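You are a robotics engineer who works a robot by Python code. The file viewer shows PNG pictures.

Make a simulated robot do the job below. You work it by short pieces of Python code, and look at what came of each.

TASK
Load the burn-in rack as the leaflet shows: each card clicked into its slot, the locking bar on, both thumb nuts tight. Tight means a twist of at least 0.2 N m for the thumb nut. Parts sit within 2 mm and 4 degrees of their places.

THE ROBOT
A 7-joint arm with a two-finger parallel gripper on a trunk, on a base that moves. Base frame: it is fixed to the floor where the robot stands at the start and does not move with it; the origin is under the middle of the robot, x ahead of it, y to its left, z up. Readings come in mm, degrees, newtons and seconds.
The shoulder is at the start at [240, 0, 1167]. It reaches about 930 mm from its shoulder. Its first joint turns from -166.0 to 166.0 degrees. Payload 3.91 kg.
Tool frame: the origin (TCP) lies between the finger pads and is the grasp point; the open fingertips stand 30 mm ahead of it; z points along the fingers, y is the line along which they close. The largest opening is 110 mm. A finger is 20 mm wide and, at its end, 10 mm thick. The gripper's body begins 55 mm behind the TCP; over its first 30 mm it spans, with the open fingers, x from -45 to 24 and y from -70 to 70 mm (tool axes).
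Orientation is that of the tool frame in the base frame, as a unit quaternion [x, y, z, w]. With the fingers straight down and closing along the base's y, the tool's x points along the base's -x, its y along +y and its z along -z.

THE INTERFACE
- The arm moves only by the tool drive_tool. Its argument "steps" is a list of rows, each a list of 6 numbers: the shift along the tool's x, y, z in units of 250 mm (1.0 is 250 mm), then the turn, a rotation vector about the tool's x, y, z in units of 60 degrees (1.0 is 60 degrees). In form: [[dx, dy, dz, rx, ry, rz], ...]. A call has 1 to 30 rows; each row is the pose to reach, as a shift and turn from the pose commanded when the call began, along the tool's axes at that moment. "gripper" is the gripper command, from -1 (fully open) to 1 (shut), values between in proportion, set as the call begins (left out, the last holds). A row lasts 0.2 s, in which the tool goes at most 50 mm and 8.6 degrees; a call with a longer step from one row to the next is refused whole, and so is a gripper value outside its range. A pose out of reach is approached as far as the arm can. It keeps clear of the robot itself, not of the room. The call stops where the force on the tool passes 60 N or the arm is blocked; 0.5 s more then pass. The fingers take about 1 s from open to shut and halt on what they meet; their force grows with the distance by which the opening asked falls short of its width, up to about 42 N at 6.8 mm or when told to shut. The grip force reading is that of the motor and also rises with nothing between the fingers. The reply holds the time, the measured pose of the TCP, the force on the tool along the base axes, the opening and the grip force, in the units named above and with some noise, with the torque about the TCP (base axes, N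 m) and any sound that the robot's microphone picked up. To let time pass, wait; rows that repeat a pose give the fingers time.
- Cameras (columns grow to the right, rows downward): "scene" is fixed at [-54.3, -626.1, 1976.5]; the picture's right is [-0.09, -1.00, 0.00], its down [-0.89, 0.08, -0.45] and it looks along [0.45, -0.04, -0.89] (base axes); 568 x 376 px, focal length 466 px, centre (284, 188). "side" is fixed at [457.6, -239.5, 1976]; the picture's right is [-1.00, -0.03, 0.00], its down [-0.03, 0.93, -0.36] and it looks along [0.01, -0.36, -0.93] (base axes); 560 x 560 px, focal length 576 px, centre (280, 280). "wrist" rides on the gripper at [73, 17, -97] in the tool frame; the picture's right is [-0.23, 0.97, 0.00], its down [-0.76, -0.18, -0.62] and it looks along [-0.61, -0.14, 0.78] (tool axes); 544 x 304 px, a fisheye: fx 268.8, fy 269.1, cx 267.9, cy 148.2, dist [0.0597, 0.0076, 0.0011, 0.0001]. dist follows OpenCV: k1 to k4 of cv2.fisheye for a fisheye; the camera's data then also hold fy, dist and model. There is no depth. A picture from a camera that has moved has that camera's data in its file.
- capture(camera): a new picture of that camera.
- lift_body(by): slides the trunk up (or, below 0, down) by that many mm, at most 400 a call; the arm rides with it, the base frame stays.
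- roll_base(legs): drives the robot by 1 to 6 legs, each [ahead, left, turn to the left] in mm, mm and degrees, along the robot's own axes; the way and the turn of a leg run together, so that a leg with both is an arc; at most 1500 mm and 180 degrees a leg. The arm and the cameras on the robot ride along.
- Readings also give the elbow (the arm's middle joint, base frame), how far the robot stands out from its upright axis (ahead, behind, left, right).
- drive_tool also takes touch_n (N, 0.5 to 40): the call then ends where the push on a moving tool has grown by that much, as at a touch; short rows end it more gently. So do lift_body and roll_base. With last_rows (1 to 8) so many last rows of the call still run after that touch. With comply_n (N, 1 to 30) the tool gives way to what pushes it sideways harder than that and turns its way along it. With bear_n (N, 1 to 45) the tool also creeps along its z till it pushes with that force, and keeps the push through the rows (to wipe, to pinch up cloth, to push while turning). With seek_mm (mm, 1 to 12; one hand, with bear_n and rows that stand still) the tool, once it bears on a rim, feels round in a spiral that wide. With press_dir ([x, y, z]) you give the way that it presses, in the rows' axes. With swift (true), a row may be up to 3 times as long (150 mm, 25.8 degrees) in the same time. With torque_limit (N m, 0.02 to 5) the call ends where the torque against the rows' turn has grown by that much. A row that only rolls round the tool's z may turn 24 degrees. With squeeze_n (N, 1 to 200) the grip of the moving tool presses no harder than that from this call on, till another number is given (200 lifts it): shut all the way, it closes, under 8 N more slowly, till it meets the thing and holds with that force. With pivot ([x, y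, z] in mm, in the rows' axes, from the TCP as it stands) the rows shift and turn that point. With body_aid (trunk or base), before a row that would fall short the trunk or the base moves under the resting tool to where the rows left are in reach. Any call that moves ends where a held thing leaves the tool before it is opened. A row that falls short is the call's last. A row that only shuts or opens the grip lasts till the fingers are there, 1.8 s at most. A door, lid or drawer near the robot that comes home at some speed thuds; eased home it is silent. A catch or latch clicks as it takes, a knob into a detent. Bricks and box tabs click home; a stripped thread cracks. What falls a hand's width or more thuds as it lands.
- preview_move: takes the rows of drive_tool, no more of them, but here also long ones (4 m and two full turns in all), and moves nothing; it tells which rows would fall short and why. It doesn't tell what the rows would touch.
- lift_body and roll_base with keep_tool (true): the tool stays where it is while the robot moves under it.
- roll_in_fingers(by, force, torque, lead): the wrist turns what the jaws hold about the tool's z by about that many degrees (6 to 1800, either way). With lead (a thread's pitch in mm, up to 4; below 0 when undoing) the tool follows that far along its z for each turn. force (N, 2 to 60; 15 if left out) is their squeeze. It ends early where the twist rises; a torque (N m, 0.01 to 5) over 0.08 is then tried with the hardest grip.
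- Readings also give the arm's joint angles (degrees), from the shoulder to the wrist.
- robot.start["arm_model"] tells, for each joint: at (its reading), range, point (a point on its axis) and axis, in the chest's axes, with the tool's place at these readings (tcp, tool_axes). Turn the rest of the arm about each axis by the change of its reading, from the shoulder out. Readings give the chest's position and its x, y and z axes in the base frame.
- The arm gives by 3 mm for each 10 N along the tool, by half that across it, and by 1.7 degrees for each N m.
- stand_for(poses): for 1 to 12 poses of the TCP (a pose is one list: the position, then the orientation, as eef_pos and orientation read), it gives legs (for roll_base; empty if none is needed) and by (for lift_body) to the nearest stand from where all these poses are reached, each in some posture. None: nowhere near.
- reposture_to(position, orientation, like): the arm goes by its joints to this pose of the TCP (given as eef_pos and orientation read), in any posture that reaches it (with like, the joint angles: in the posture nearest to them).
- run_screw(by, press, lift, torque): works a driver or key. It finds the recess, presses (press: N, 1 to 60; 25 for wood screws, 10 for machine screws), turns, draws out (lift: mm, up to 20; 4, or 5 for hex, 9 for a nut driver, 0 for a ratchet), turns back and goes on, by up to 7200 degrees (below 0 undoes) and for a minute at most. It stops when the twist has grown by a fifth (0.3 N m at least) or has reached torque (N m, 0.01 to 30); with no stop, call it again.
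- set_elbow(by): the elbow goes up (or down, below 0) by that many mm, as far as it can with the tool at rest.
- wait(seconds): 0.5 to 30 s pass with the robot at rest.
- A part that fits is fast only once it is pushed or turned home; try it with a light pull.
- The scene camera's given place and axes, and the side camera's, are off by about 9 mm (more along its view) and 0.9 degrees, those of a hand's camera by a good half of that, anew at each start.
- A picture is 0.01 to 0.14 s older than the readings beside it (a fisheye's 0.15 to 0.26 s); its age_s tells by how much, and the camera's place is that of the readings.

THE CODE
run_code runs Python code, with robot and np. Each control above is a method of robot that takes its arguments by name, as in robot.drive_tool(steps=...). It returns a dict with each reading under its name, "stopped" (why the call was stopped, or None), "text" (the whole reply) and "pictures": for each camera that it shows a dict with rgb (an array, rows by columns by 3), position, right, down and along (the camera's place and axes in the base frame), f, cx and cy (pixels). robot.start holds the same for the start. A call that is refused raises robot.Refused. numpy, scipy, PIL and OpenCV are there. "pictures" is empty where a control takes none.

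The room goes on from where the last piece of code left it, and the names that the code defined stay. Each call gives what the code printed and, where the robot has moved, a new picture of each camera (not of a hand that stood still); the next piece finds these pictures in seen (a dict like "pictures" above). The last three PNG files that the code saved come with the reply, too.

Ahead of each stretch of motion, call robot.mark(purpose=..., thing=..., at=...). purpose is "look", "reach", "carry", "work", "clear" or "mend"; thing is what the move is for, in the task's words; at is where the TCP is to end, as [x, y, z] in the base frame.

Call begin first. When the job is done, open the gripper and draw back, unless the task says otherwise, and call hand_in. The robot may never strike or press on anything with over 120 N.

Request:
begin()

```text
The code runs in /workdir/runs/start0.
t: 0.0
eef_pos: [293.0, -412.3, 1231.9]
orientation: [0.0, 1.0, -0.001, 0.0]
wrist_force: [0.0, -1.1, 0.3]
wrist_torque: [0.02, -0.01, 0.01]
gripper_width: 110.1
grasp_force: 0.1
joint angles: [29.0, 103.7, 58.9, 104.7, 66.8, 115.2, 37.3]
elbow: [526.6, -194.1, 1268.5]
trunk travel left (down, up): [-682.0, 0.0]
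robot x, y, heading: [-0.9, 2.9, 0.0]
stands out: [597.0, 340.0, 340.0, 483.0]
chest position: [140.4, -0.2, 1167.5]
chest axes: [[1.0, 0.0, 0.0], [0.0, 1.0, 0.0], [0.0, 0.0, 1.0]]
at 0 s; pictures: scene, wrist, side
```

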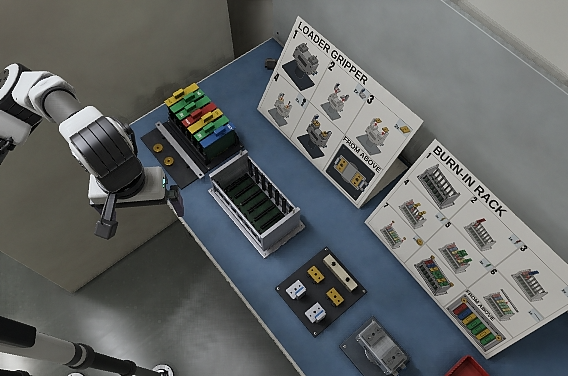

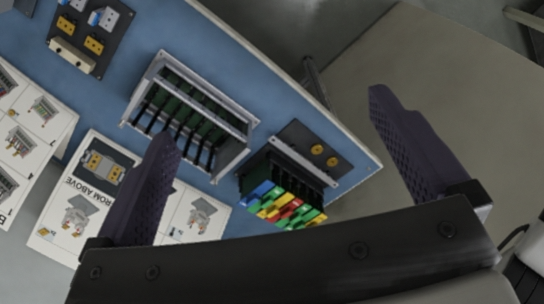

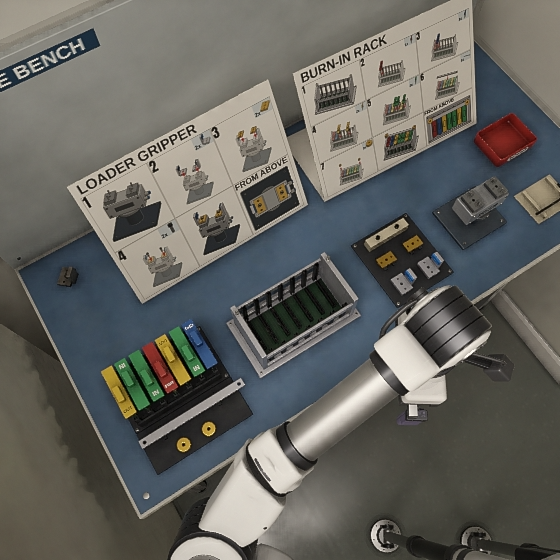

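```python
import cv2, numpy as np
from PIL import Image
print(robot.start.keys())
for k,v in robot.start['pictures'].items():
    print(k,{a:b for a,b in v.items() if a!='rgb'})
print(robot.start['arm_model'])
def crop(p,box,s,name):
    im=Image.fromarray(p['rgb'] if isinstance(p,dict) else p).crop(box)
    im=im.resize((int(im.width*s),int(im.height*s)),Image.BICUBIC); im.save(name)
P=robot.start['pictures']
crop(P['scene'],(360,130,568,370),5,'a.png')
crop(P['side'],(285,0,485,205),5,'b.png')
crop(P['side'],(80,240,380,490),4,'c.png')
```

```text
dict_keys(['stopped', 'text', 't', 'eef_pos', 'orientation', 'wrist_force', 'wrist_torque', 'gripper_width', 'grasp_force', 'joint angles', 'elbow', 'trunk travel left (down, up)', 'robot x, y, heading', 'stands out', 'chest position', 'chest axes', 'pictures', 'arm_model'])
scene {'position': array([ -54.3, -626.1, 1976.5]), 'right': array([-0.0907, -0.9959,  0.    ]), 'down': array([-0.8902,  0.0811, -0.4484]), 'along': array([ 0.4465, -0.0407, -0.8938]), 'f': 466.2, 'cx': 284.0, 'cy': 188.0, 'age_s': 0.024}
wrist {'position': array([ 220.5, -396. , 1328.3]), 'right': array([2.286e-01, 9.735e-01, 3.000e-04]), 'down': array([ 0.7618, -0.1791,  0.6226]), 'along': array([ 0.6061, -0.1421, -0.7825]), 'f': 268.8, 'cx': 267.9, 'cy': 148.2, 'fy': 269.1, 'dist': array([0.0597, 0.0076, 0.0011, 0.0001]), 'model': 'fisheye', 'age_s': 0.205}
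side {'position': array([ 457.6, -239.5, 1976. ]), 'right': array([-0.9995, -0.0311,  0.    ]), 'down': array([-0.029 ,  0.9327, -0.3595]), 'along': array([ 0.0112, -0.3593, -0.9331]), 'f': 575.7, 'cx': 280.0, 'cy': 280.0, 'age_s': 0.036}
{'at': [28.97, 103.68, 58.92, 104.69, 66.83, 115.16, 37.27], 'range': [[-164.0, 164.0], [-66.0, 124.0], [-147.0, 147.0], [2.0, 147.0], [-164.0, 164.0], [-115.0, 115.0], [-172.0, 172.0]], 'point': [[100.0, 0.0, 100.0], [100.0, 0.0, 0.0], [191.8, -50.8, 25.5], [387.6, -193.8, 102.9], [329.0, -279.2, 164.4], [152.7, -413.4, 268.5], [152.7, -413.4, 198.5]], 'axis': [[0.0, 0.0, -1.0], [-0.4844, -0.8749, 0.0], [0.85, -0.4706, 0.2366], [-0.0728, -0.5498, -0.8321], [-0.7202, -0.5482, 0.4252], [0.6057, -0.7957, -0.0001], [-0.0001, 0.0, -1.0]], 'slides': [False, False, False, False, False, False, False], 'tcp': [152.7, -413.4, 63.5], 'tool_axes': [[-1.0, -0.0001, 0.0001], [-0.0001, 1.0, 0.0], [-0.0001, 0.0, -1.0]]}
at 0 s; pictures: a.png, b.png, c.png
```

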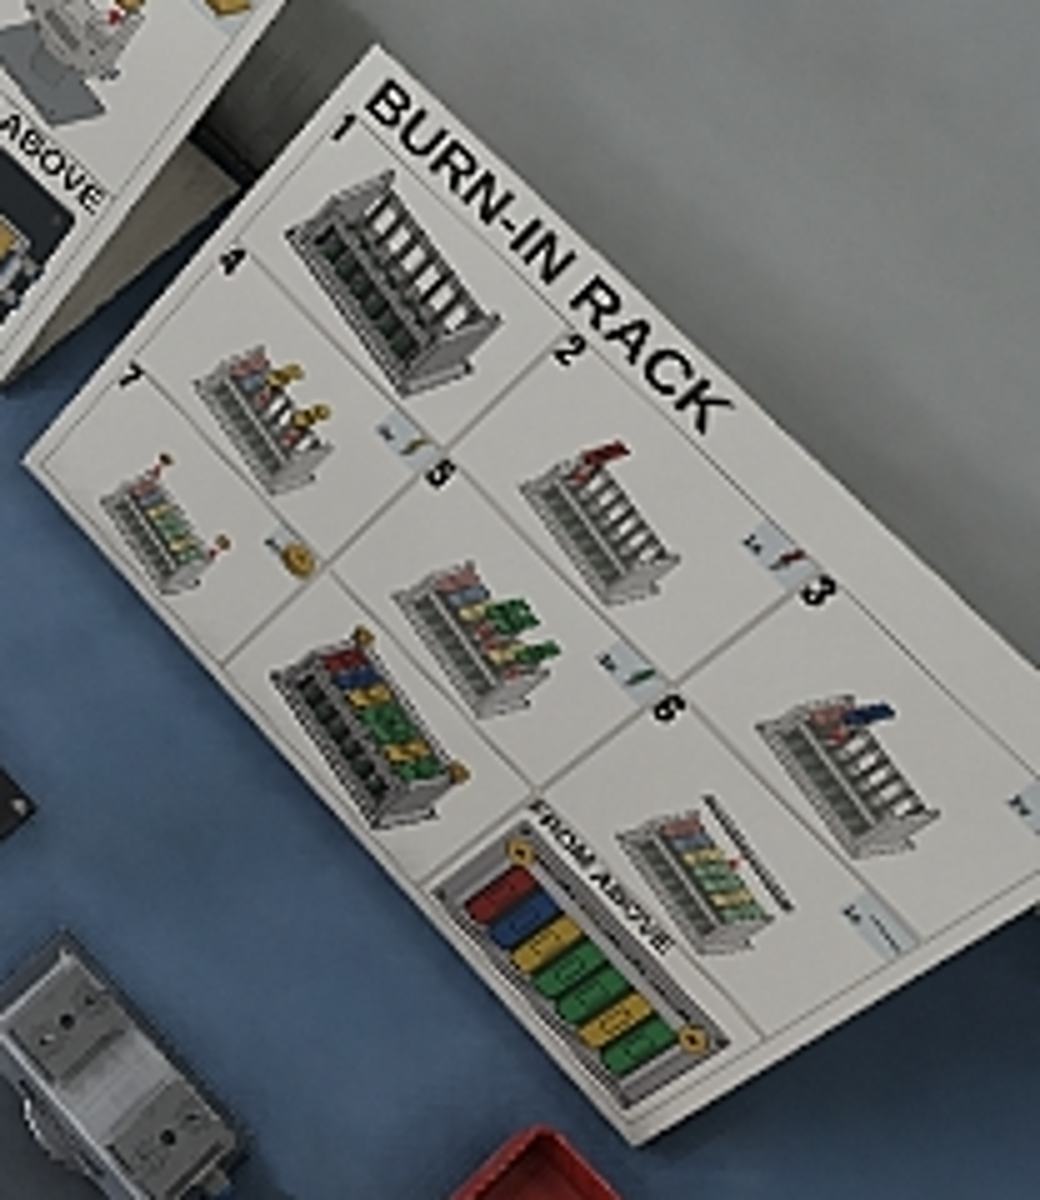

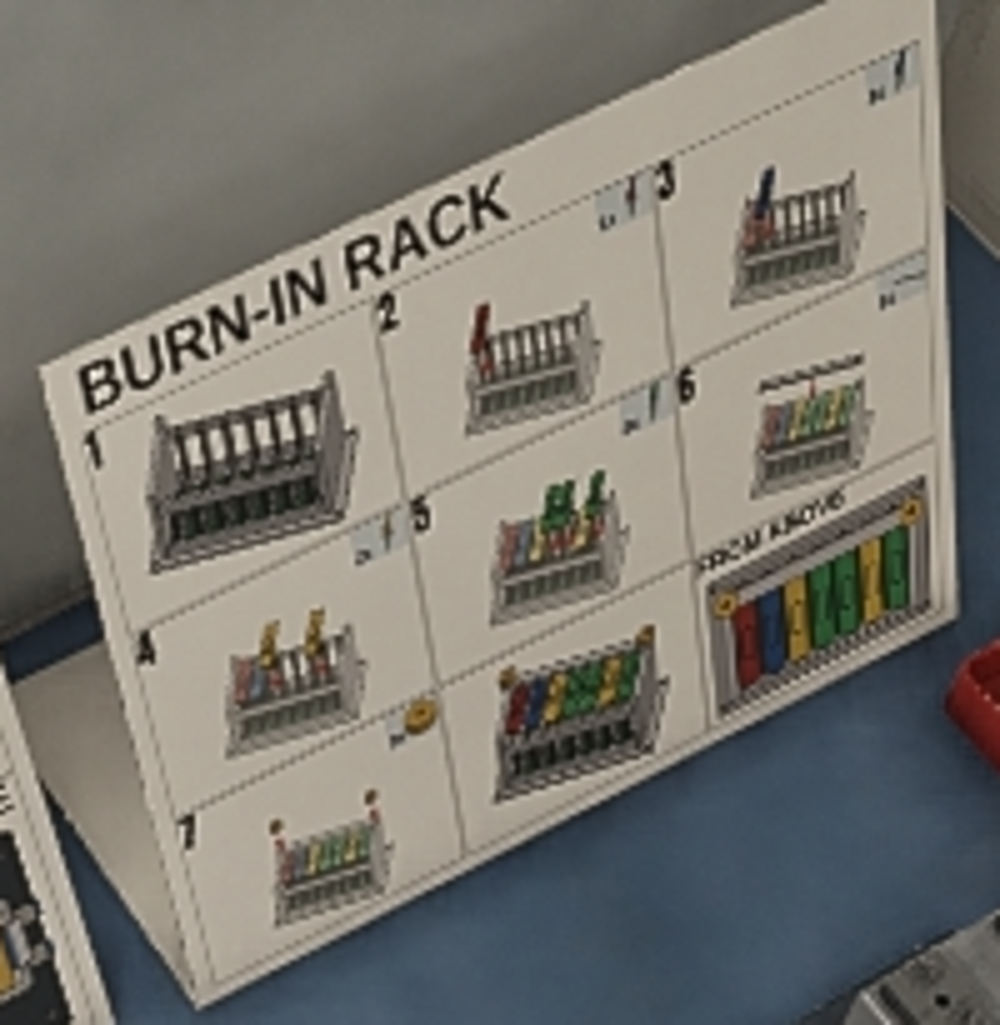

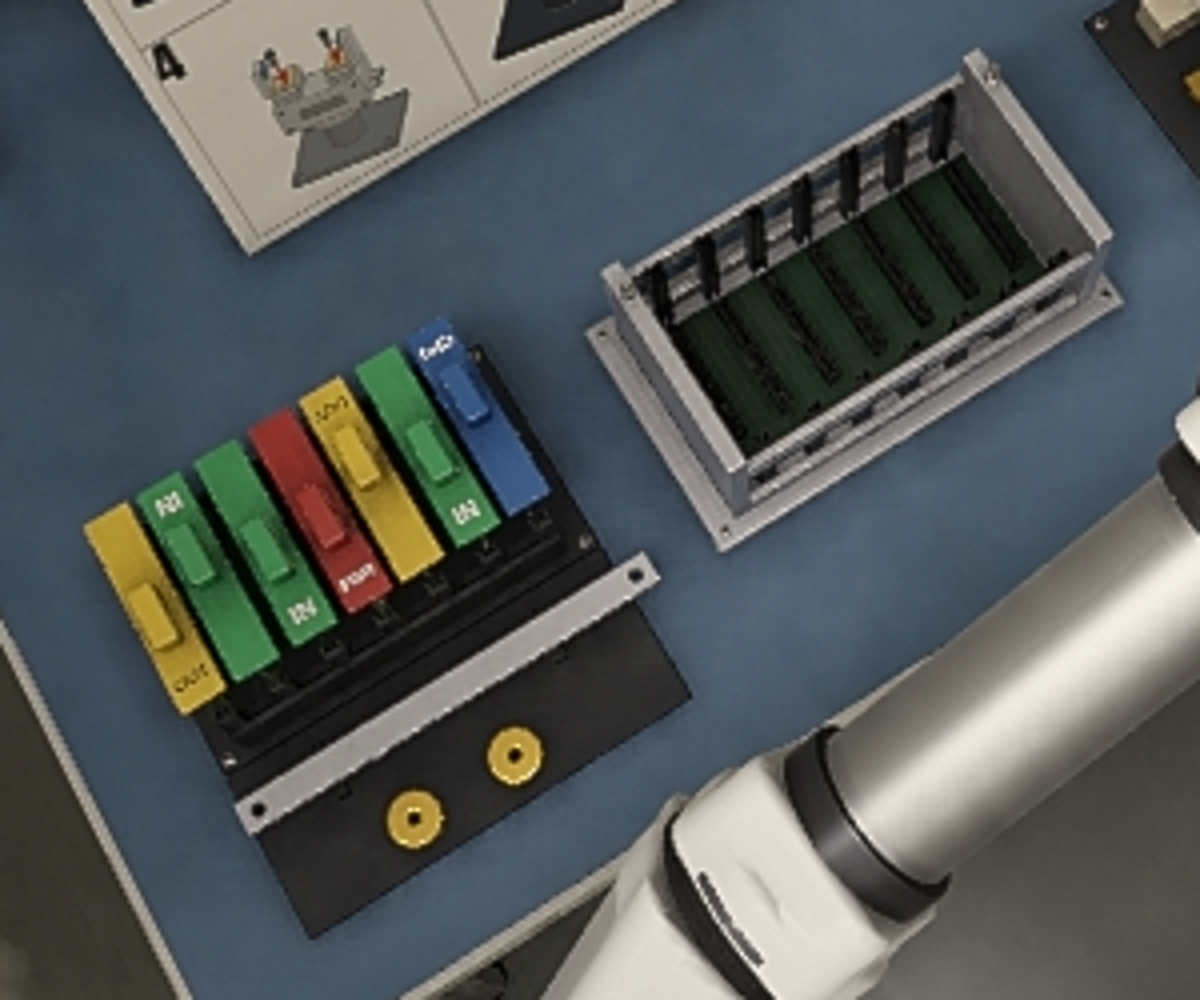

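```python
def avg(cam,n=8):
    ims=[];p=None
    for i in range(n):
        r=robot.capture(camera=cam); p=r['pictures'][cam]; ims.append(p['rgb'].astype(np.float32))
    q=dict(p); q['rgb']=np.clip(np.mean(ims,0)+0.5,0,255).astype(np.uint8); q['f32']=np.mean(ims,0); q['r']=r
    return q
S0=avg('side',10); C0=avg('scene',10); W0=avg('wrist',6)
print(S0['r']['text'])
def crop(p,box,s,name,gamma=1.0):
    a=p['rgb'] if isinstance(p,dict) else p
    a=(255*(a/255.)**gamma).astype(np.uint8)
    im=Image.fromarray(a).crop(box)
    im=im.resize((int(im.width*s),int(im.height*s)),Image.LANCZOS); im.save(name)
crop(C0,(435,280,520,365),12,'a.png',0.8)
crop(S0,(415,85,485,155),14,'b.png',0.8)
crop(C0,(130,70,320,270),6,'c.png',0.7)
```

```text
taken
at 0 s; pictures: a.png, b.png, c.png
```

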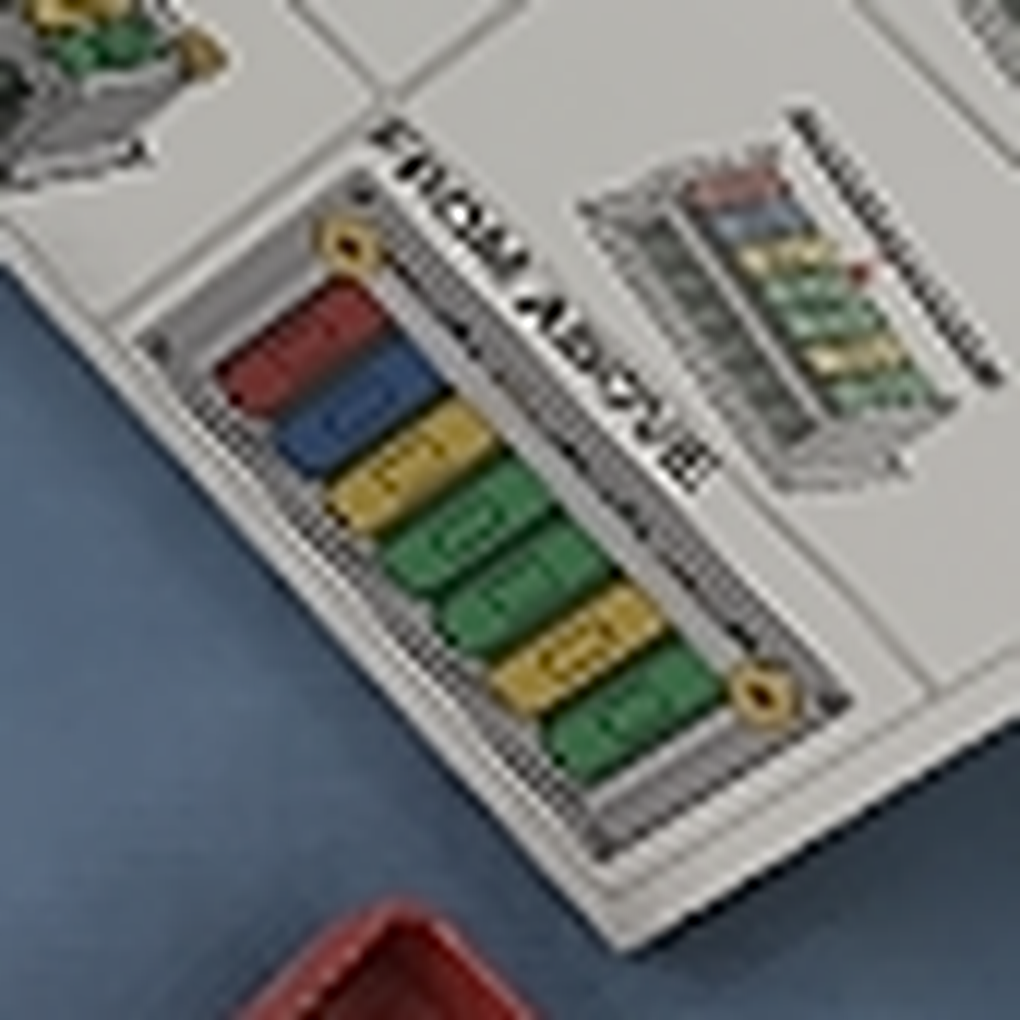

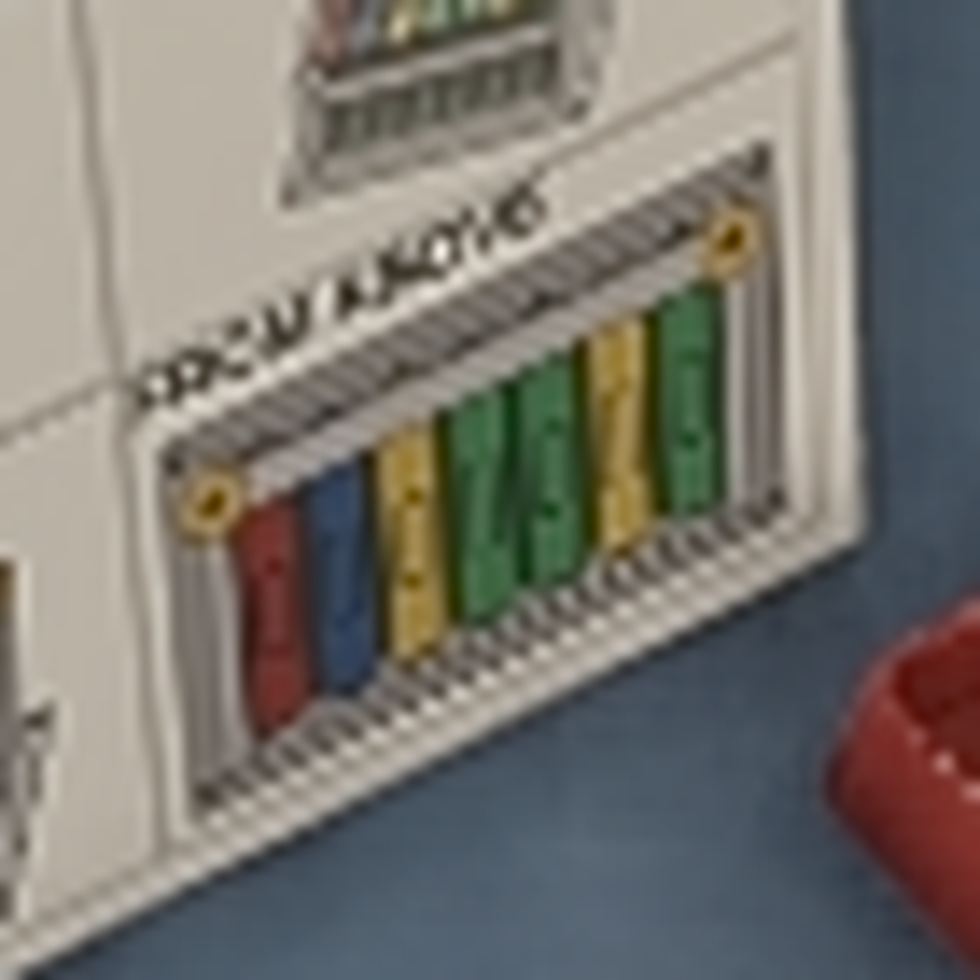

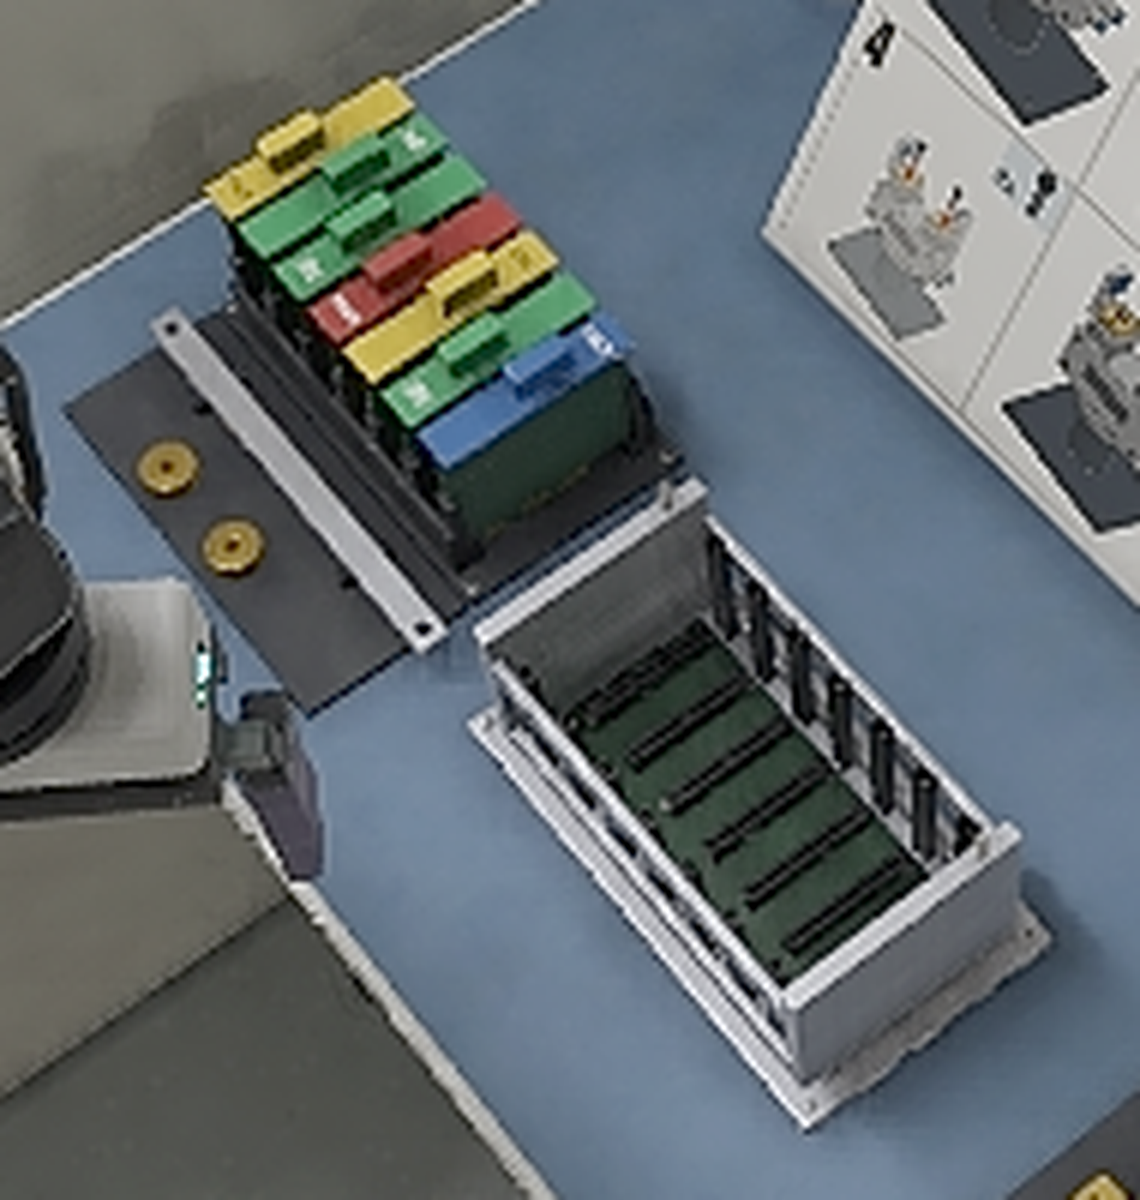

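```python
from scipy.spatial.transform import Rotation as Rot
from scipy.optimize import least_squares
from PIL import ImageDraw
def Rc(p):
    M=np.array([p['right'],p['down'],p['along']],float); U,_,V=np.linalg.svd(M); return U@V
def proj(p,X):
    X=np.atleast_2d(np.array(X,float)); c=(X-p['position'])@Rc(p).T
    if p.get('model')=='fisheye':
        r=np.hypot(c[:,0],c[:,1]); th=np.arctan2(r,c[:,2]); k=p['dist']
        td=th*(1+k[0]*th**2+k[1]*th**4+k[2]*th**6+k[3]*th**8)
        s=td/np.maximum(r,1e-9)
        return np.c_[p['cx']+p['f']*c[:,0]*s,p['cy']+p['fy']*c[:,1]*s]
    return np.c_[p['cx']+p['f']*c[:,0]/c[:,2],p['cy']+p['f']*c[:,1]/c[:,2]]
def ray(p,uv):
    u,v=uv
    if p.get('model')=='fisheye':
        x=(u-p['cx'])/p['f'];y=(v-p['cy'])/p['fy'];td=np.hypot(x,y);th=td;k=p['dist']
        for i in range(20): th=td/(1+k[0]*th**2+k[1]*th**4+k[2]*th**6+k[3]*th**8)
        d=np.array([x/td*np.sin(th),y/td*np.sin(th),np.cos(th)])
    else:
        d=np.array([(u-p['cx'])/p['f'],(v-p['cy'])/p['f'],1.]); d/=np.linalg.norm(d)
    return Rc(p).T@d
def onz(p,uv,z):
    d=ray(p,uv); return p['position']+d*(z-p['position'][2])/d[2]
def tri(obs):
    A=np.zeros((3,3));b=np.zeros(3)
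    for p,uv in obs:
        d=ray(p,uv);M=np.eye(3)-np.outer(d,d);A+=M;b+=M@p['position']
    X=np.linalg.solve(A,b)
    return X,[np.round(proj(p,X)[0]-uv,1) for p,uv in obs]
def gcrop(p,box,s,name,gamma=0.8,step=10,pts=None):
    a=p['rgb'] if isinstance(p,dict) else p
    a=(255*(a/255.)**gamma).astype(np.uint8)
    im=Image.fromarray(a).crop(box); im=im.resize((int(im.width*s),int(im.height*s)),Image.BICUBIC)
    d=ImageDraw.Draw(im)
    if step:
      for x in range((box[0]//step+1)*step,box[2],step):
        X=(x+0.5-box[0])*s; d.line([(X,0),(X,8)],fill=(255,255,0)); d.text((X+2,8),str(x),fill=(255,255,0))
      for y in range((box[1]//step+1)*step,box[3],step):
        Y=(y+0.5-box[1])*s; d.line([(0,Y),(8,Y)],fill=(255,255,0)); d.text((10,Y-4),str(y),fill=(255,255,0))
    if pts is not None:
        for u,v in pts:
            X=(u+0.5-box[0])*s;Y=(v+0.5-box[1])*s
            d.line([(X-5,Y),(X+5,Y)],fill=(255,0,255));d.line([(X,Y-5),(X,Y+5)],fill=(255,0,255))
    im.save(name)
gcrop(S0,(220,245,370,385),8,'a.png')
gcrop(S0,(95,310,260,480),7,'b.png')
gcrop(W0,(110,30,370,240),5,'c.png')
```

```text
at 0 s; pictures: a.png, b.png, c.png
```

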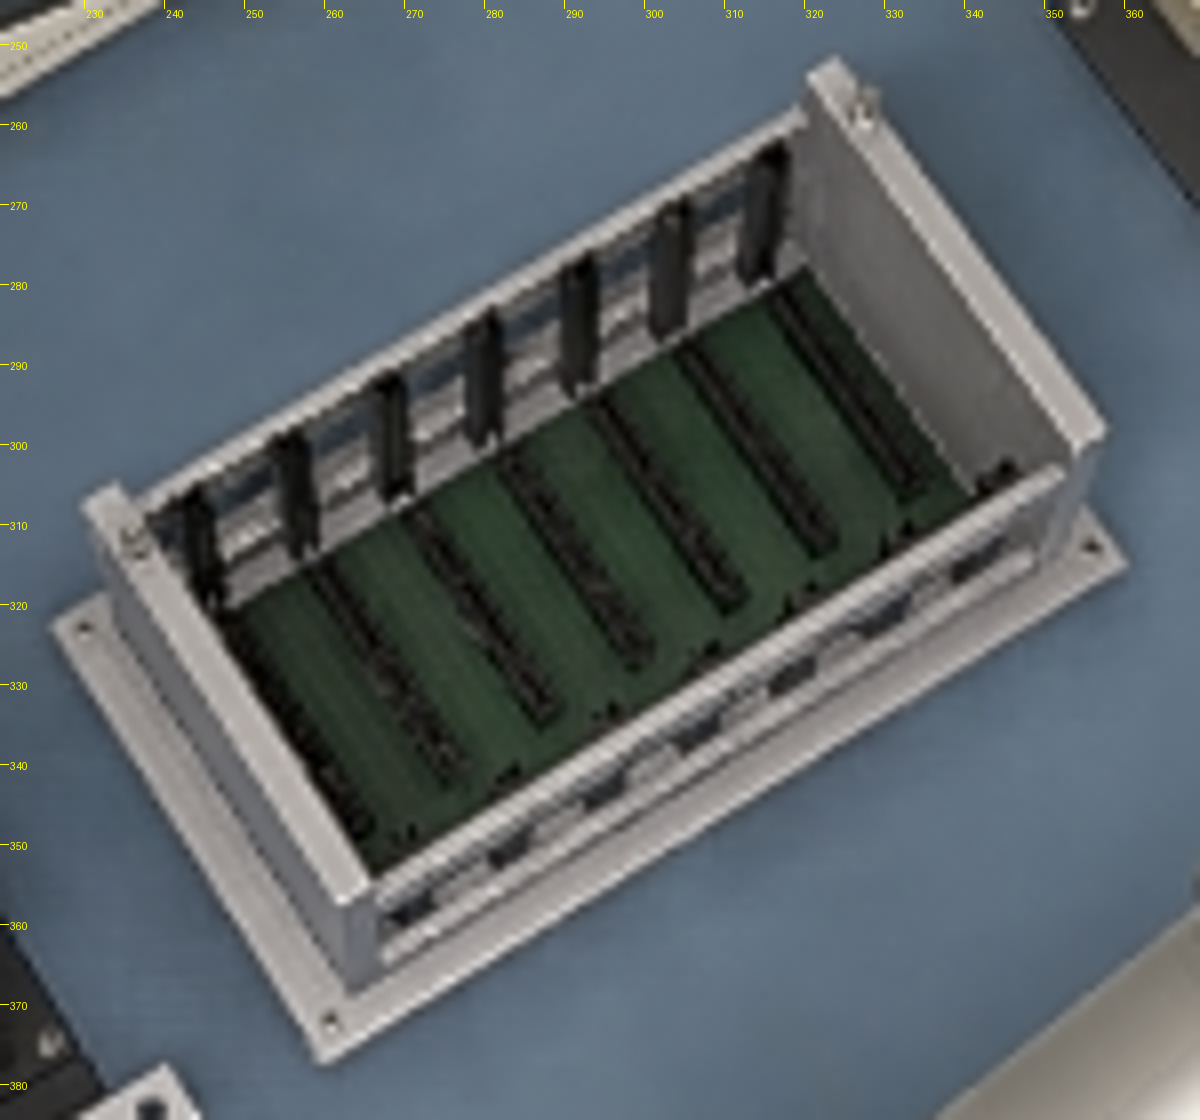

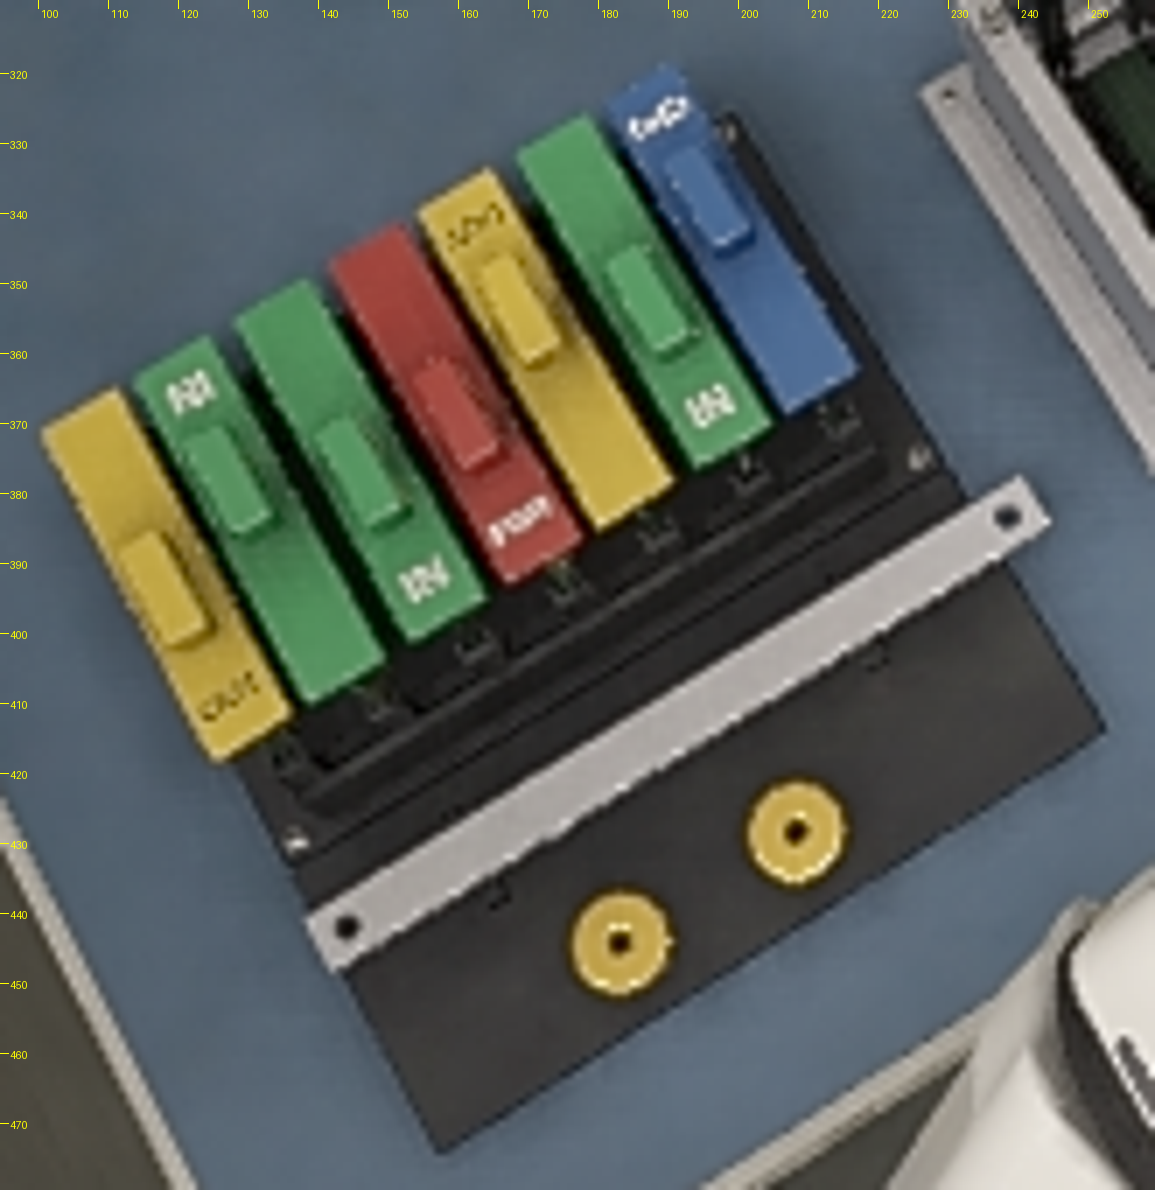

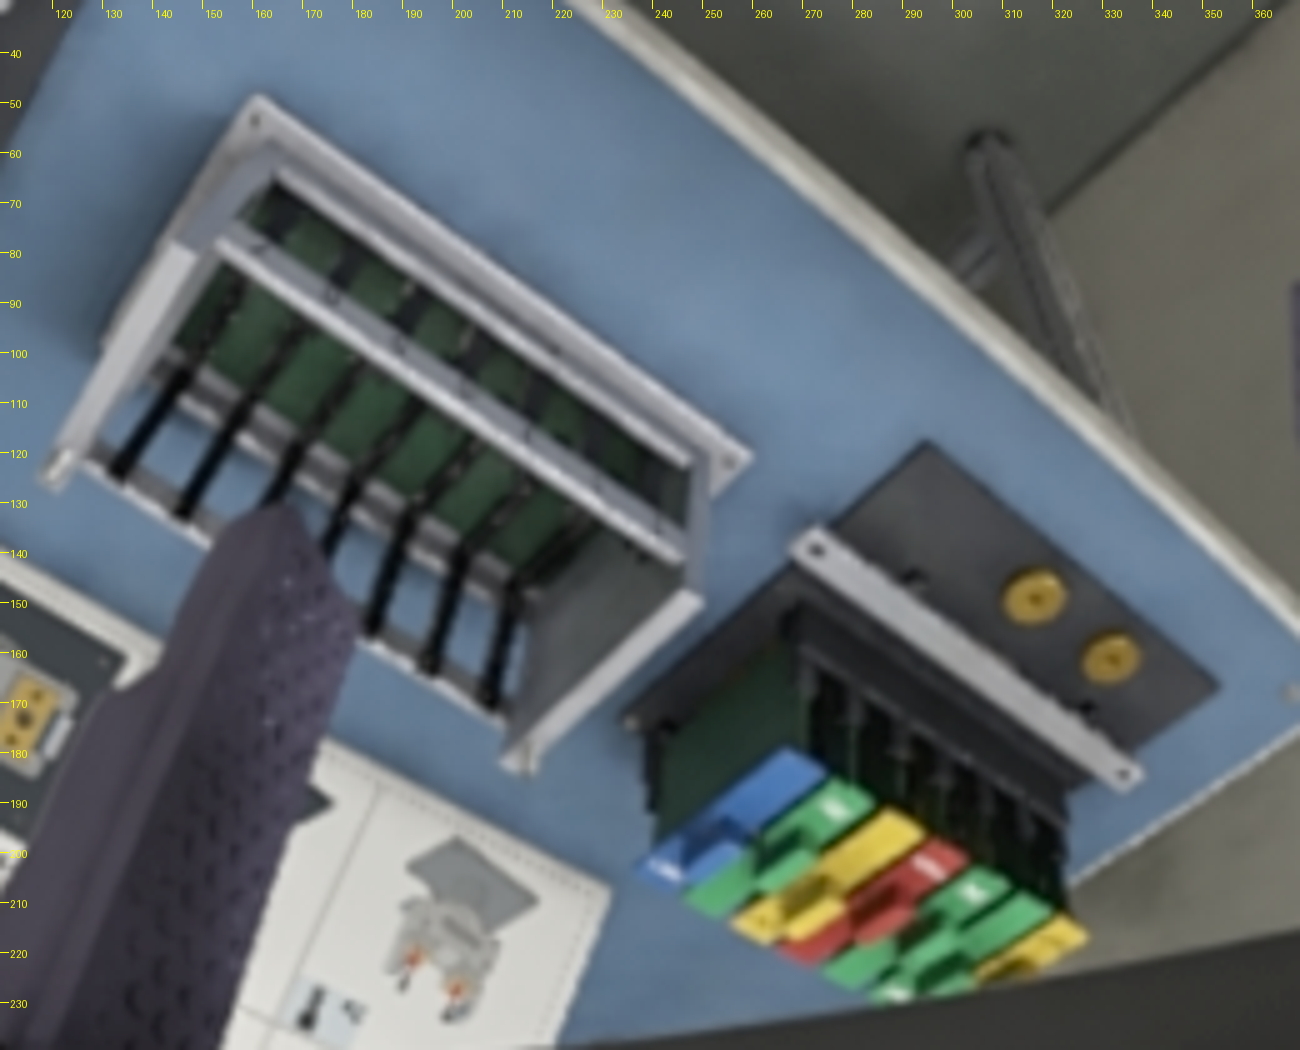

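```python
def cv(X,Y,box,s): return np.array([X/s+box[0]-0.5,Y/s+box[1]-0.5])
sa=lambda X,Y:cv(X,Y,(220,245),8); sb=lambda X,Y:cv(X,Y,(95,310),7); sc=lambda X,Y:cv(X,Y,(130,70),6); w0=lambda X,Y:cv(X,Y,(110,30),5)
OB={
'nut1':{'S':sb(619,942),'C':sc(167,467),'W0':w0(1112,659)},
'nut2':{'S':sb(796,832),'C':sc(232,546),'W0':w0(1035,597)},
'barL':{'S':sb(346,927),'C':sc(171,328),'W0':w0(1123,774)},
'barR':{'S':sb(1007,516),'C':sc(423,628),'W0':w0(816,549)},
'scrFR':{'S':sa(1092,546),'C':sc(811,1107),'W0':w0(255,119)},
'scrFL':{'S':sa(330,1020),'W0':w0(729,463)},
'wLfl':{'S':sa(340,904),'C':sc(472,630),'W0':w0(704,603)},
'wRfr':{'S':sa(1108,428),'C':sc(797,1010),'W0':w0(173,240)},
'wRbr':{'S':sa(838,56),'C':sc(1022,835),'W0':w0(38,478)},
'wLbl':{'S':sa(82,503),'C':sc(697,474)},
'matFR':{'S':sb(1107,729),'C':sc(309,717),'W0':w0(927,438)},
'matFL':{'S':sb(441,1155),'C':sc(63,409),'W0':w0(1222,686)},
'blueFR':{'S':sb(859,370),'C':sc(442,471),'W0':w0(787,746)},
'yelFL':{'S':sb(217,765),'C':sc(201,188),'W0':w0(1090,938)},
'yelBL':{'S':sb(39,432),'C':sc(390,75)},
}
CAM={'S':S0,'C':C0,'W0':W0}
for k,o in OB.items():
    X,e=tri([(CAM[c],uv) for c,uv in o.items()]); X2,e2=tri([(CAM[c],uv) for c,uv in o.items() if c!='W0']) if 'C' in o else (X,0)
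    print(k,X.round(1),e,X2.round(1))
```

```text
nut1 [ 643.6 -339.6  877.4] [array([-1.9, -3.7]), array([-0.1,  2.4]), array([2.6, 0.8])] [ 641.7 -337.3  886.1]
nut2 [ 598.9 -369.9  877.8] [array([-1.8, -4. ]), array([-0.2,  2.4]), array([2.9, 0.7])] [ 597.9 -367.1  884.7]
barL [ 715.1 -340.6  883.6] [array([-2.2, -3.7]), array([-0.1,  2.7]), array([2.3, 0.9])] [ 712.  -338.6  894. ]
barR [ 546.1 -455.5  884.9] [array([-1.2, -4.4]), array([-0.6,  2.1]), array([3.1, 0.5])] [ 547.  -452.3  886.4]
scrFR [ 316.6 -608.3  876.2] [array([-0.2, -5.1]), array([-1.5,  0.8]), array([ 3.5, -0.9])] [ 318.4 -606.9  864. ]
scrFL [ 502.4 -480.8  870.6] [array([ 0.1, -4. ]), array([ 3.6, -1.2])] [ 502.4 -480.8  870.6]
wLfl [ 499.6 -487.3  966.1] [array([-1.1, -4.5]), array([-0.9,  1.8]), array([3.1, 0.1])] [ 501.  -484.7  964.5]
wRfr [ 324.3 -606.5  968. ] [array([-0.3, -5.1]), array([-1.8,  1. ]), array([ 3.5, -0.8])] [ 326.2 -605.6  957.7]
wRbr [ 387.9 -698.6  970.1] [array([-0.4, -5.2]), array([-2.3,  1.3]), array([ 2.5, -0.8])] [ 390.2 -699.2  959.5]
wLbl [ 565.8 -579.2  964.2] [array([-2.4, -3.8]), array([-2.3,  2.3])] [ 565.8 -579.2  964.2]
matFR [ 517.5 -402.   863.2] [array([-1.4, -4.2]), array([-0.3,  2.1]), array([3.3, 0.6])] [ 517.9 -398.7  866.9]
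matFL [ 688.7 -285.6  862.4] [array([-2.4, -3.8]), array([-0.2,  2.7]), array([2.2, 0.8])] [ 685.5 -284.2  873.7]
blueFR [ 579.7 -476.4  961. ] [array([-1.1, -4.1]), array([-0.5,  1.9]), array([3. , 0.3])] [ 580.6 -473.5  961.7]
yelFL [ 733.3 -371.6  962.8] [array([-2.4, -4.1]), array([-0.4,  2.7]), array([2.1, 0.7])] [ 730.5 -369.5  971. ]
yelBL [ 787.9 -452.   967.5] [array([-2.5, -3.9]), array([-2.1,  2.1])] [ 787.9 -452.   967.5]
at 0 s; pictures: none, as the robot has not moved
```

```python
print(S0['r'].keys(), W0['r'].keys())
print(robot.start['eef_pos'],robot.start['orientation'])
# rectify leaflet top view
def rect(p,src,size,name=None,gamma=0.8):
    w,h=size; m=60
    dst=np.float32([[m,m],[w+m,m],[w+m,h+m],[m,h+m]])
    H=cv2.getPerspectiveTransform(np.float32(src),dst)
    o=cv2.warpPerspective(p['f32'],H,(w+2*m,h+2*m),flags=cv2.INTER_LANCZOS4)
    return (255*(np.clip(o,0,255)/255)**gamma).astype(np.uint8)
la=lambda X,Y:cv(X,Y,(435,280),12); lb=lambda X,Y:cv(X,Y,(415,85),14)
A=rect(C0,[la(362,192),la(828,700),la(603,850),la(158,348)],(880,480))
B=rect(S0,[lb(178,460),lb(758,165),lb(772,503),lb(207,793)],(880,480))
Image.fromarray(np.vstack([A,B])).save('a.png')
# rectify whole leaflet
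l1=lambda X,Y:cv(X,Y,(360,130),5); l2=lambda X,Y:cv(X,Y,(285,0),5)
crop(C0,(375,160,560,330),7,'b.png',0.9)
```

```text
dict_keys(['stopped', 'text', 'taken', 'pictures']) dict_keys(['stopped', 'text', 'taken', 'pictures'])
[293.0, -412.3, 1231.9] [0.0, 1.0, -0.001, 0.0]
at 0 s; pictures: a.png, b.png
```

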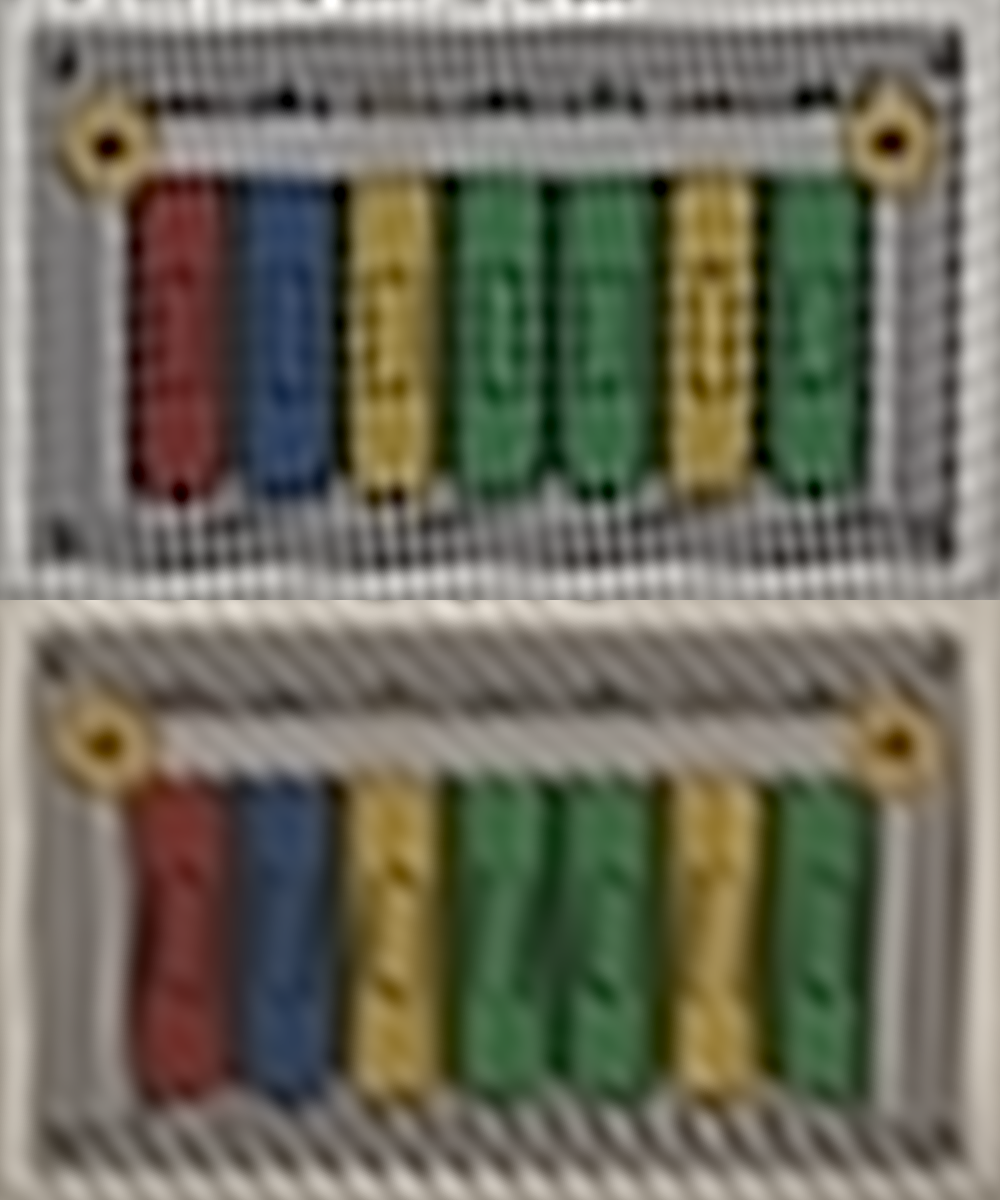

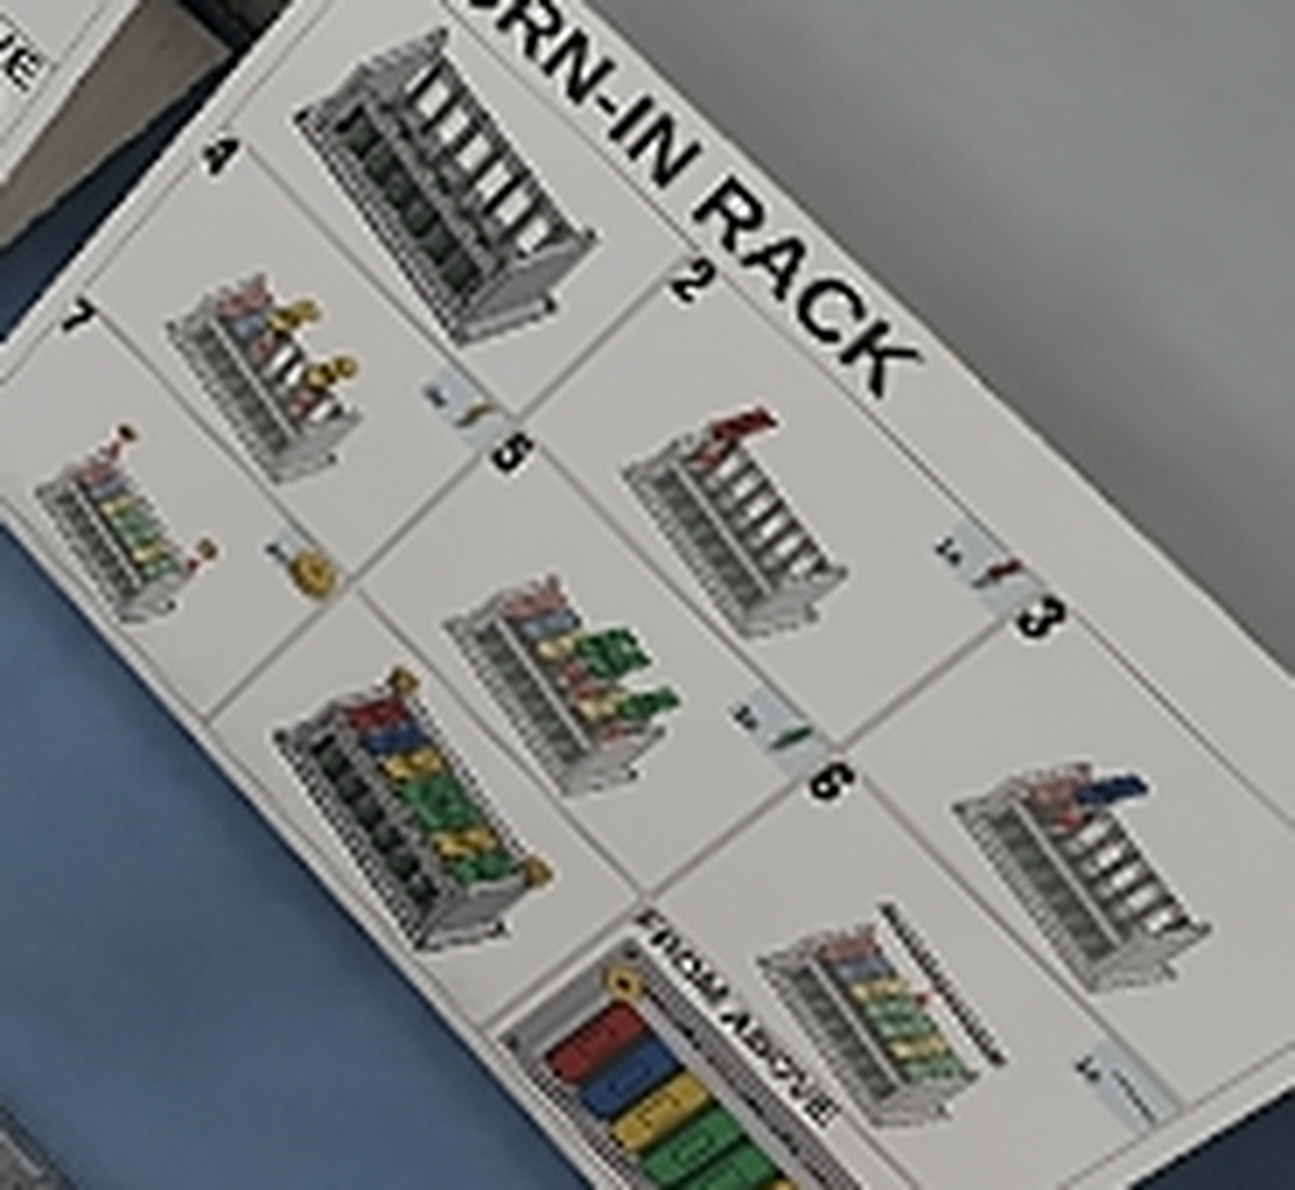

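```python
# ---- camera bundle adjustment ----
TOOL={'W0':(np.array(robot.start['eef_pos']),Rot.from_quat(robot.start['orientation']).as_matrix())}
def corr(name,par,p=None,Rt=None):
    p=dict(CAM[name] if p is None else p)
    R=Rc(p)
    if name=='S': d=par[0:6]; dp=d[:3]; dR=Rot.from_rotvec(np.radians(d[3:])).as_matrix()
    elif name=='C': d=par[6:12]; dp=d[:3]; dR=Rot.from_rotvec(np.radians(d[3:])).as_matrix()
    else:
        d=par[12:18]; dp=R.T@d[:3]; dR=Rot.from_rotvec(R.T@np.radians(d[3:])).as_matrix()
    R2=(dR@R.T).T
    p['position']=p['position']+dp; p['right'],p['down'],p['along']=R2
    return p
LEVEL=[['nut1','nut2'],['barL','barR'],['scrFR','scrFL'],['wLfl','wRfr','wRbr','wLbl'],['matFR','matFL'],['blueFR','yelFL','yelBL']]
def BA(verbose=True,par0=None):
    names=[k for k in OB if len(OB[k])>=2]
    X0=np.array([tri([(CAM[c],uv) for c,uv in OB[k].items()])[0] for k in names])
    wn=[c for c in CAM if c[0]=='W']
    def f(x):
        par=x[:18]; X=x[18:18+3*len(names)].reshape(-1,3); dd=x[18+3*len(names):].reshape(-1,6)
        cams={c:corr(c,par) for c in CAM}
        for i,c in enumerate(wn): cams[c]=corr(c,np.r_[np.zeros(12),dd[i]],cams[c])
        r=[]
        for c in CAM:
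            ii=[i for i,k in enumerate(names) if c in OB[k]]
            if ii: r.append(((proj(cams[c],X[ii])-np.array([OB[names[i]][c] for i in ii]))/0.4).ravel())
        r.append(par/np.array([6,6,8,.55,.55,.55]*2+[3,3,3,.35,.35,.35]))
        r.append((dd/np.array([.25,.25,.25,.05,.05,.05])).ravel())
        for g in LEVEL:
            z=np.array([X[names.index(k),2] for k in g if k in names]); 
            if len(z)>1: r.append((z-z.mean())/0.3)
        return np.concatenate(r)
    s=least_squares(f,np.r_[np.zeros(18),X0.ravel(),np.zeros(6*len(wn))],loss='soft_l1',f_scale=2)
    par=s.x[:18]; X=s.x[18:18+3*len(names)].reshape(-1,3); dd=s.x[18+3*len(names):].reshape(-1,6)
    cams={c:corr(c,par) for c in CAM}
    for i,c in enumerate(wn): cams[c]=corr(c,np.r_[np.zeros(12),dd[i]],cams[c])
    cov=np.linalg.inv(s.jac.T@s.jac); sd=np.sqrt(np.diag(cov))
    if verbose:
        print('par',par.round(2)); print('sd ',sd[:18].round(2))
        for i,k in enumerate(names): print(k,X[i].round(1),'uvz',touv(X[i]).round(1),'sd',sd[18+3*i:21+3*i].round(1),{c:tuple((proj(cams[c],X[i])[0]-uv).round(1).tolist()) for c,uv in OB[k].items()})
    return par,dict(zip(names,X)),cams
ANG=np.radians(214.4); ORG=np.array([445.,-593,0])
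U=np.array([np.cos(ANG),np.sin(ANG),0]); V=np.array([-np.sin(ANG),np.cos(ANG),0]); Z=np.array([0,0,1.])
def touv(X): d=np.array(X)-ORG; return np.array([d@U,d@V,d[2]])
def fromuv(a): return ORG+a[0]*U+a[1]*V+a[2]*Z
print(U,V)
PAR,PT,CC=BA()
```

```text
[-0.8251135 -0.564967   0.       ] [ 0.564967  -0.8251135  0.       ]
par [-1.04 -1.5   9.29 -0.5  -0.08  0.27  3.05  0.94 -4.23 -0.37  0.34  0.26
  0.03 -0.74  0.12  0.09  0.06  0.37]
sd  [5.   4.74 6.17 0.28 0.3  0.29 4.78 4.86 6.55 0.28 0.26 0.29 2.73 2.85
 2.89 0.28 0.27 0.27]
nut1 [ 642.6 -344.5  873.8] uvz [-303.4  -93.4  873.8] sd [5.5 4.1 6.6] {'S': (0.1, 0.1), 'C': (0.1, -0.1), 'W0': (-0.1, 0.1)}
nut2 [ 597.9 -374.9  873.8] uvz [-249.4  -93.6  873.8] sd [5.1 4.  6.6] {'S': (-0.0, 0.0), 'C': (0.1, 0.1), 'W0': (0.0, 0.1)}
barL [ 714.6 -345.3  879.4] uvz [-362.4  -52.   879.4] sd [6.1 4.3 6.6] {'S': (0.0, 0.1), 'C': (0.1, 0.1), 'W0': (0.0, 0.1)}
barR [ 546.  -461.2  879.4] uvz [-157.8  -51.7  879.4] sd [4.7 3.9 6.6] {'S': (0.0, 0.0), 'C': (0.1, 0.1), 'W0': (0.1, 0.1)}
scrFR [ 315.9 -616.8  866.7] uvz [120.  -53.3 866.7] sd [3.7 4.2 6.7] {'S': (-0.0, -0.1), 'C': (0.1, -0.0), 'W0': (0.1, -0.1)}
scrFL [ 504.3 -487.6  866.7] uvz [-108.5  -53.4  866.7] sd [4.5 3.9 6.7] {'S': (0.1, -0.1), 'W0': (0.1, 0.1)}
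wLfl [ 499.3 -492.9  961.7] uvz [-101.4  -51.9  961.7] sd [4.2 3.7 5.6] {'S': (0.0, 0.1), 'C': (-0.1, -0.2), 'W0': (-0.2, -0.1)}
wRfr [ 323.5 -614.1  961.6] uvz [112.2 -51.2 961.6] sd [3.5 3.9 5.6] {'S': (0.1, 0.0), 'C': (-0.2, -0.1), 'W0': (-0.2, 0.1)}
wRbr [ 388.6 -708.1  961.7] uvz [111.6  63.1 961.7] sd [3.9 4.5 5.6] {'S': (-0.3, 0.0), 'C': (0.1, 0.1), 'W0': (0.0, -0.2)}
wLbl [ 564.7 -587.5  961.7] uvz [-101.9   63.1  961.7] sd [4.7 4.1 5.6] {'S': (-0.1, -0.3), 'C': (-0.3, 0.2)}
matFR [ 516.4 -407.4  859. ] uvz [-163.8 -112.8  859. ] sd [4.6 3.9 6.8] {'S': (0.0, 0.0), 'C': (0.0, 0.1), 'W0': (0.0, 0.1)}
matFL [ 687.3 -290.2  859. ] uvz [-371.  -112.9  859. ] sd [5.9 4.4 6.8] {'S': (-0.1, -0.1), 'C': (-0.3, 0.1), 'W0': (-0.1, -0.1)}
blueFR [ 579.7 -481.9  957.2] uvz [-173.9  -15.5  957.2] sd [4.8 3.8 5.8] {'S': (0.4, 0.2), 'C': (0.3, -0.5), 'W0': (0.1, 0.2)}
yelFL [ 733.9 -376.1  957.3] uvz [-361.   -15.7  957.3] sd [6.  4.1 5.9] {'S': (-0.2, -0.0), 'C': (0.1, 0.1), 'W0': (0.0, -0.4)}
yelBL [ 791.  -458.8  957.2] uvz [-361.3   84.8  957.2] sd [6.5 4.3 5.9] {'S': (0.0, -0.2), 'C': (-0.3, 0.0)}
at 0 s; pictures: none, as the robot has not moved
```

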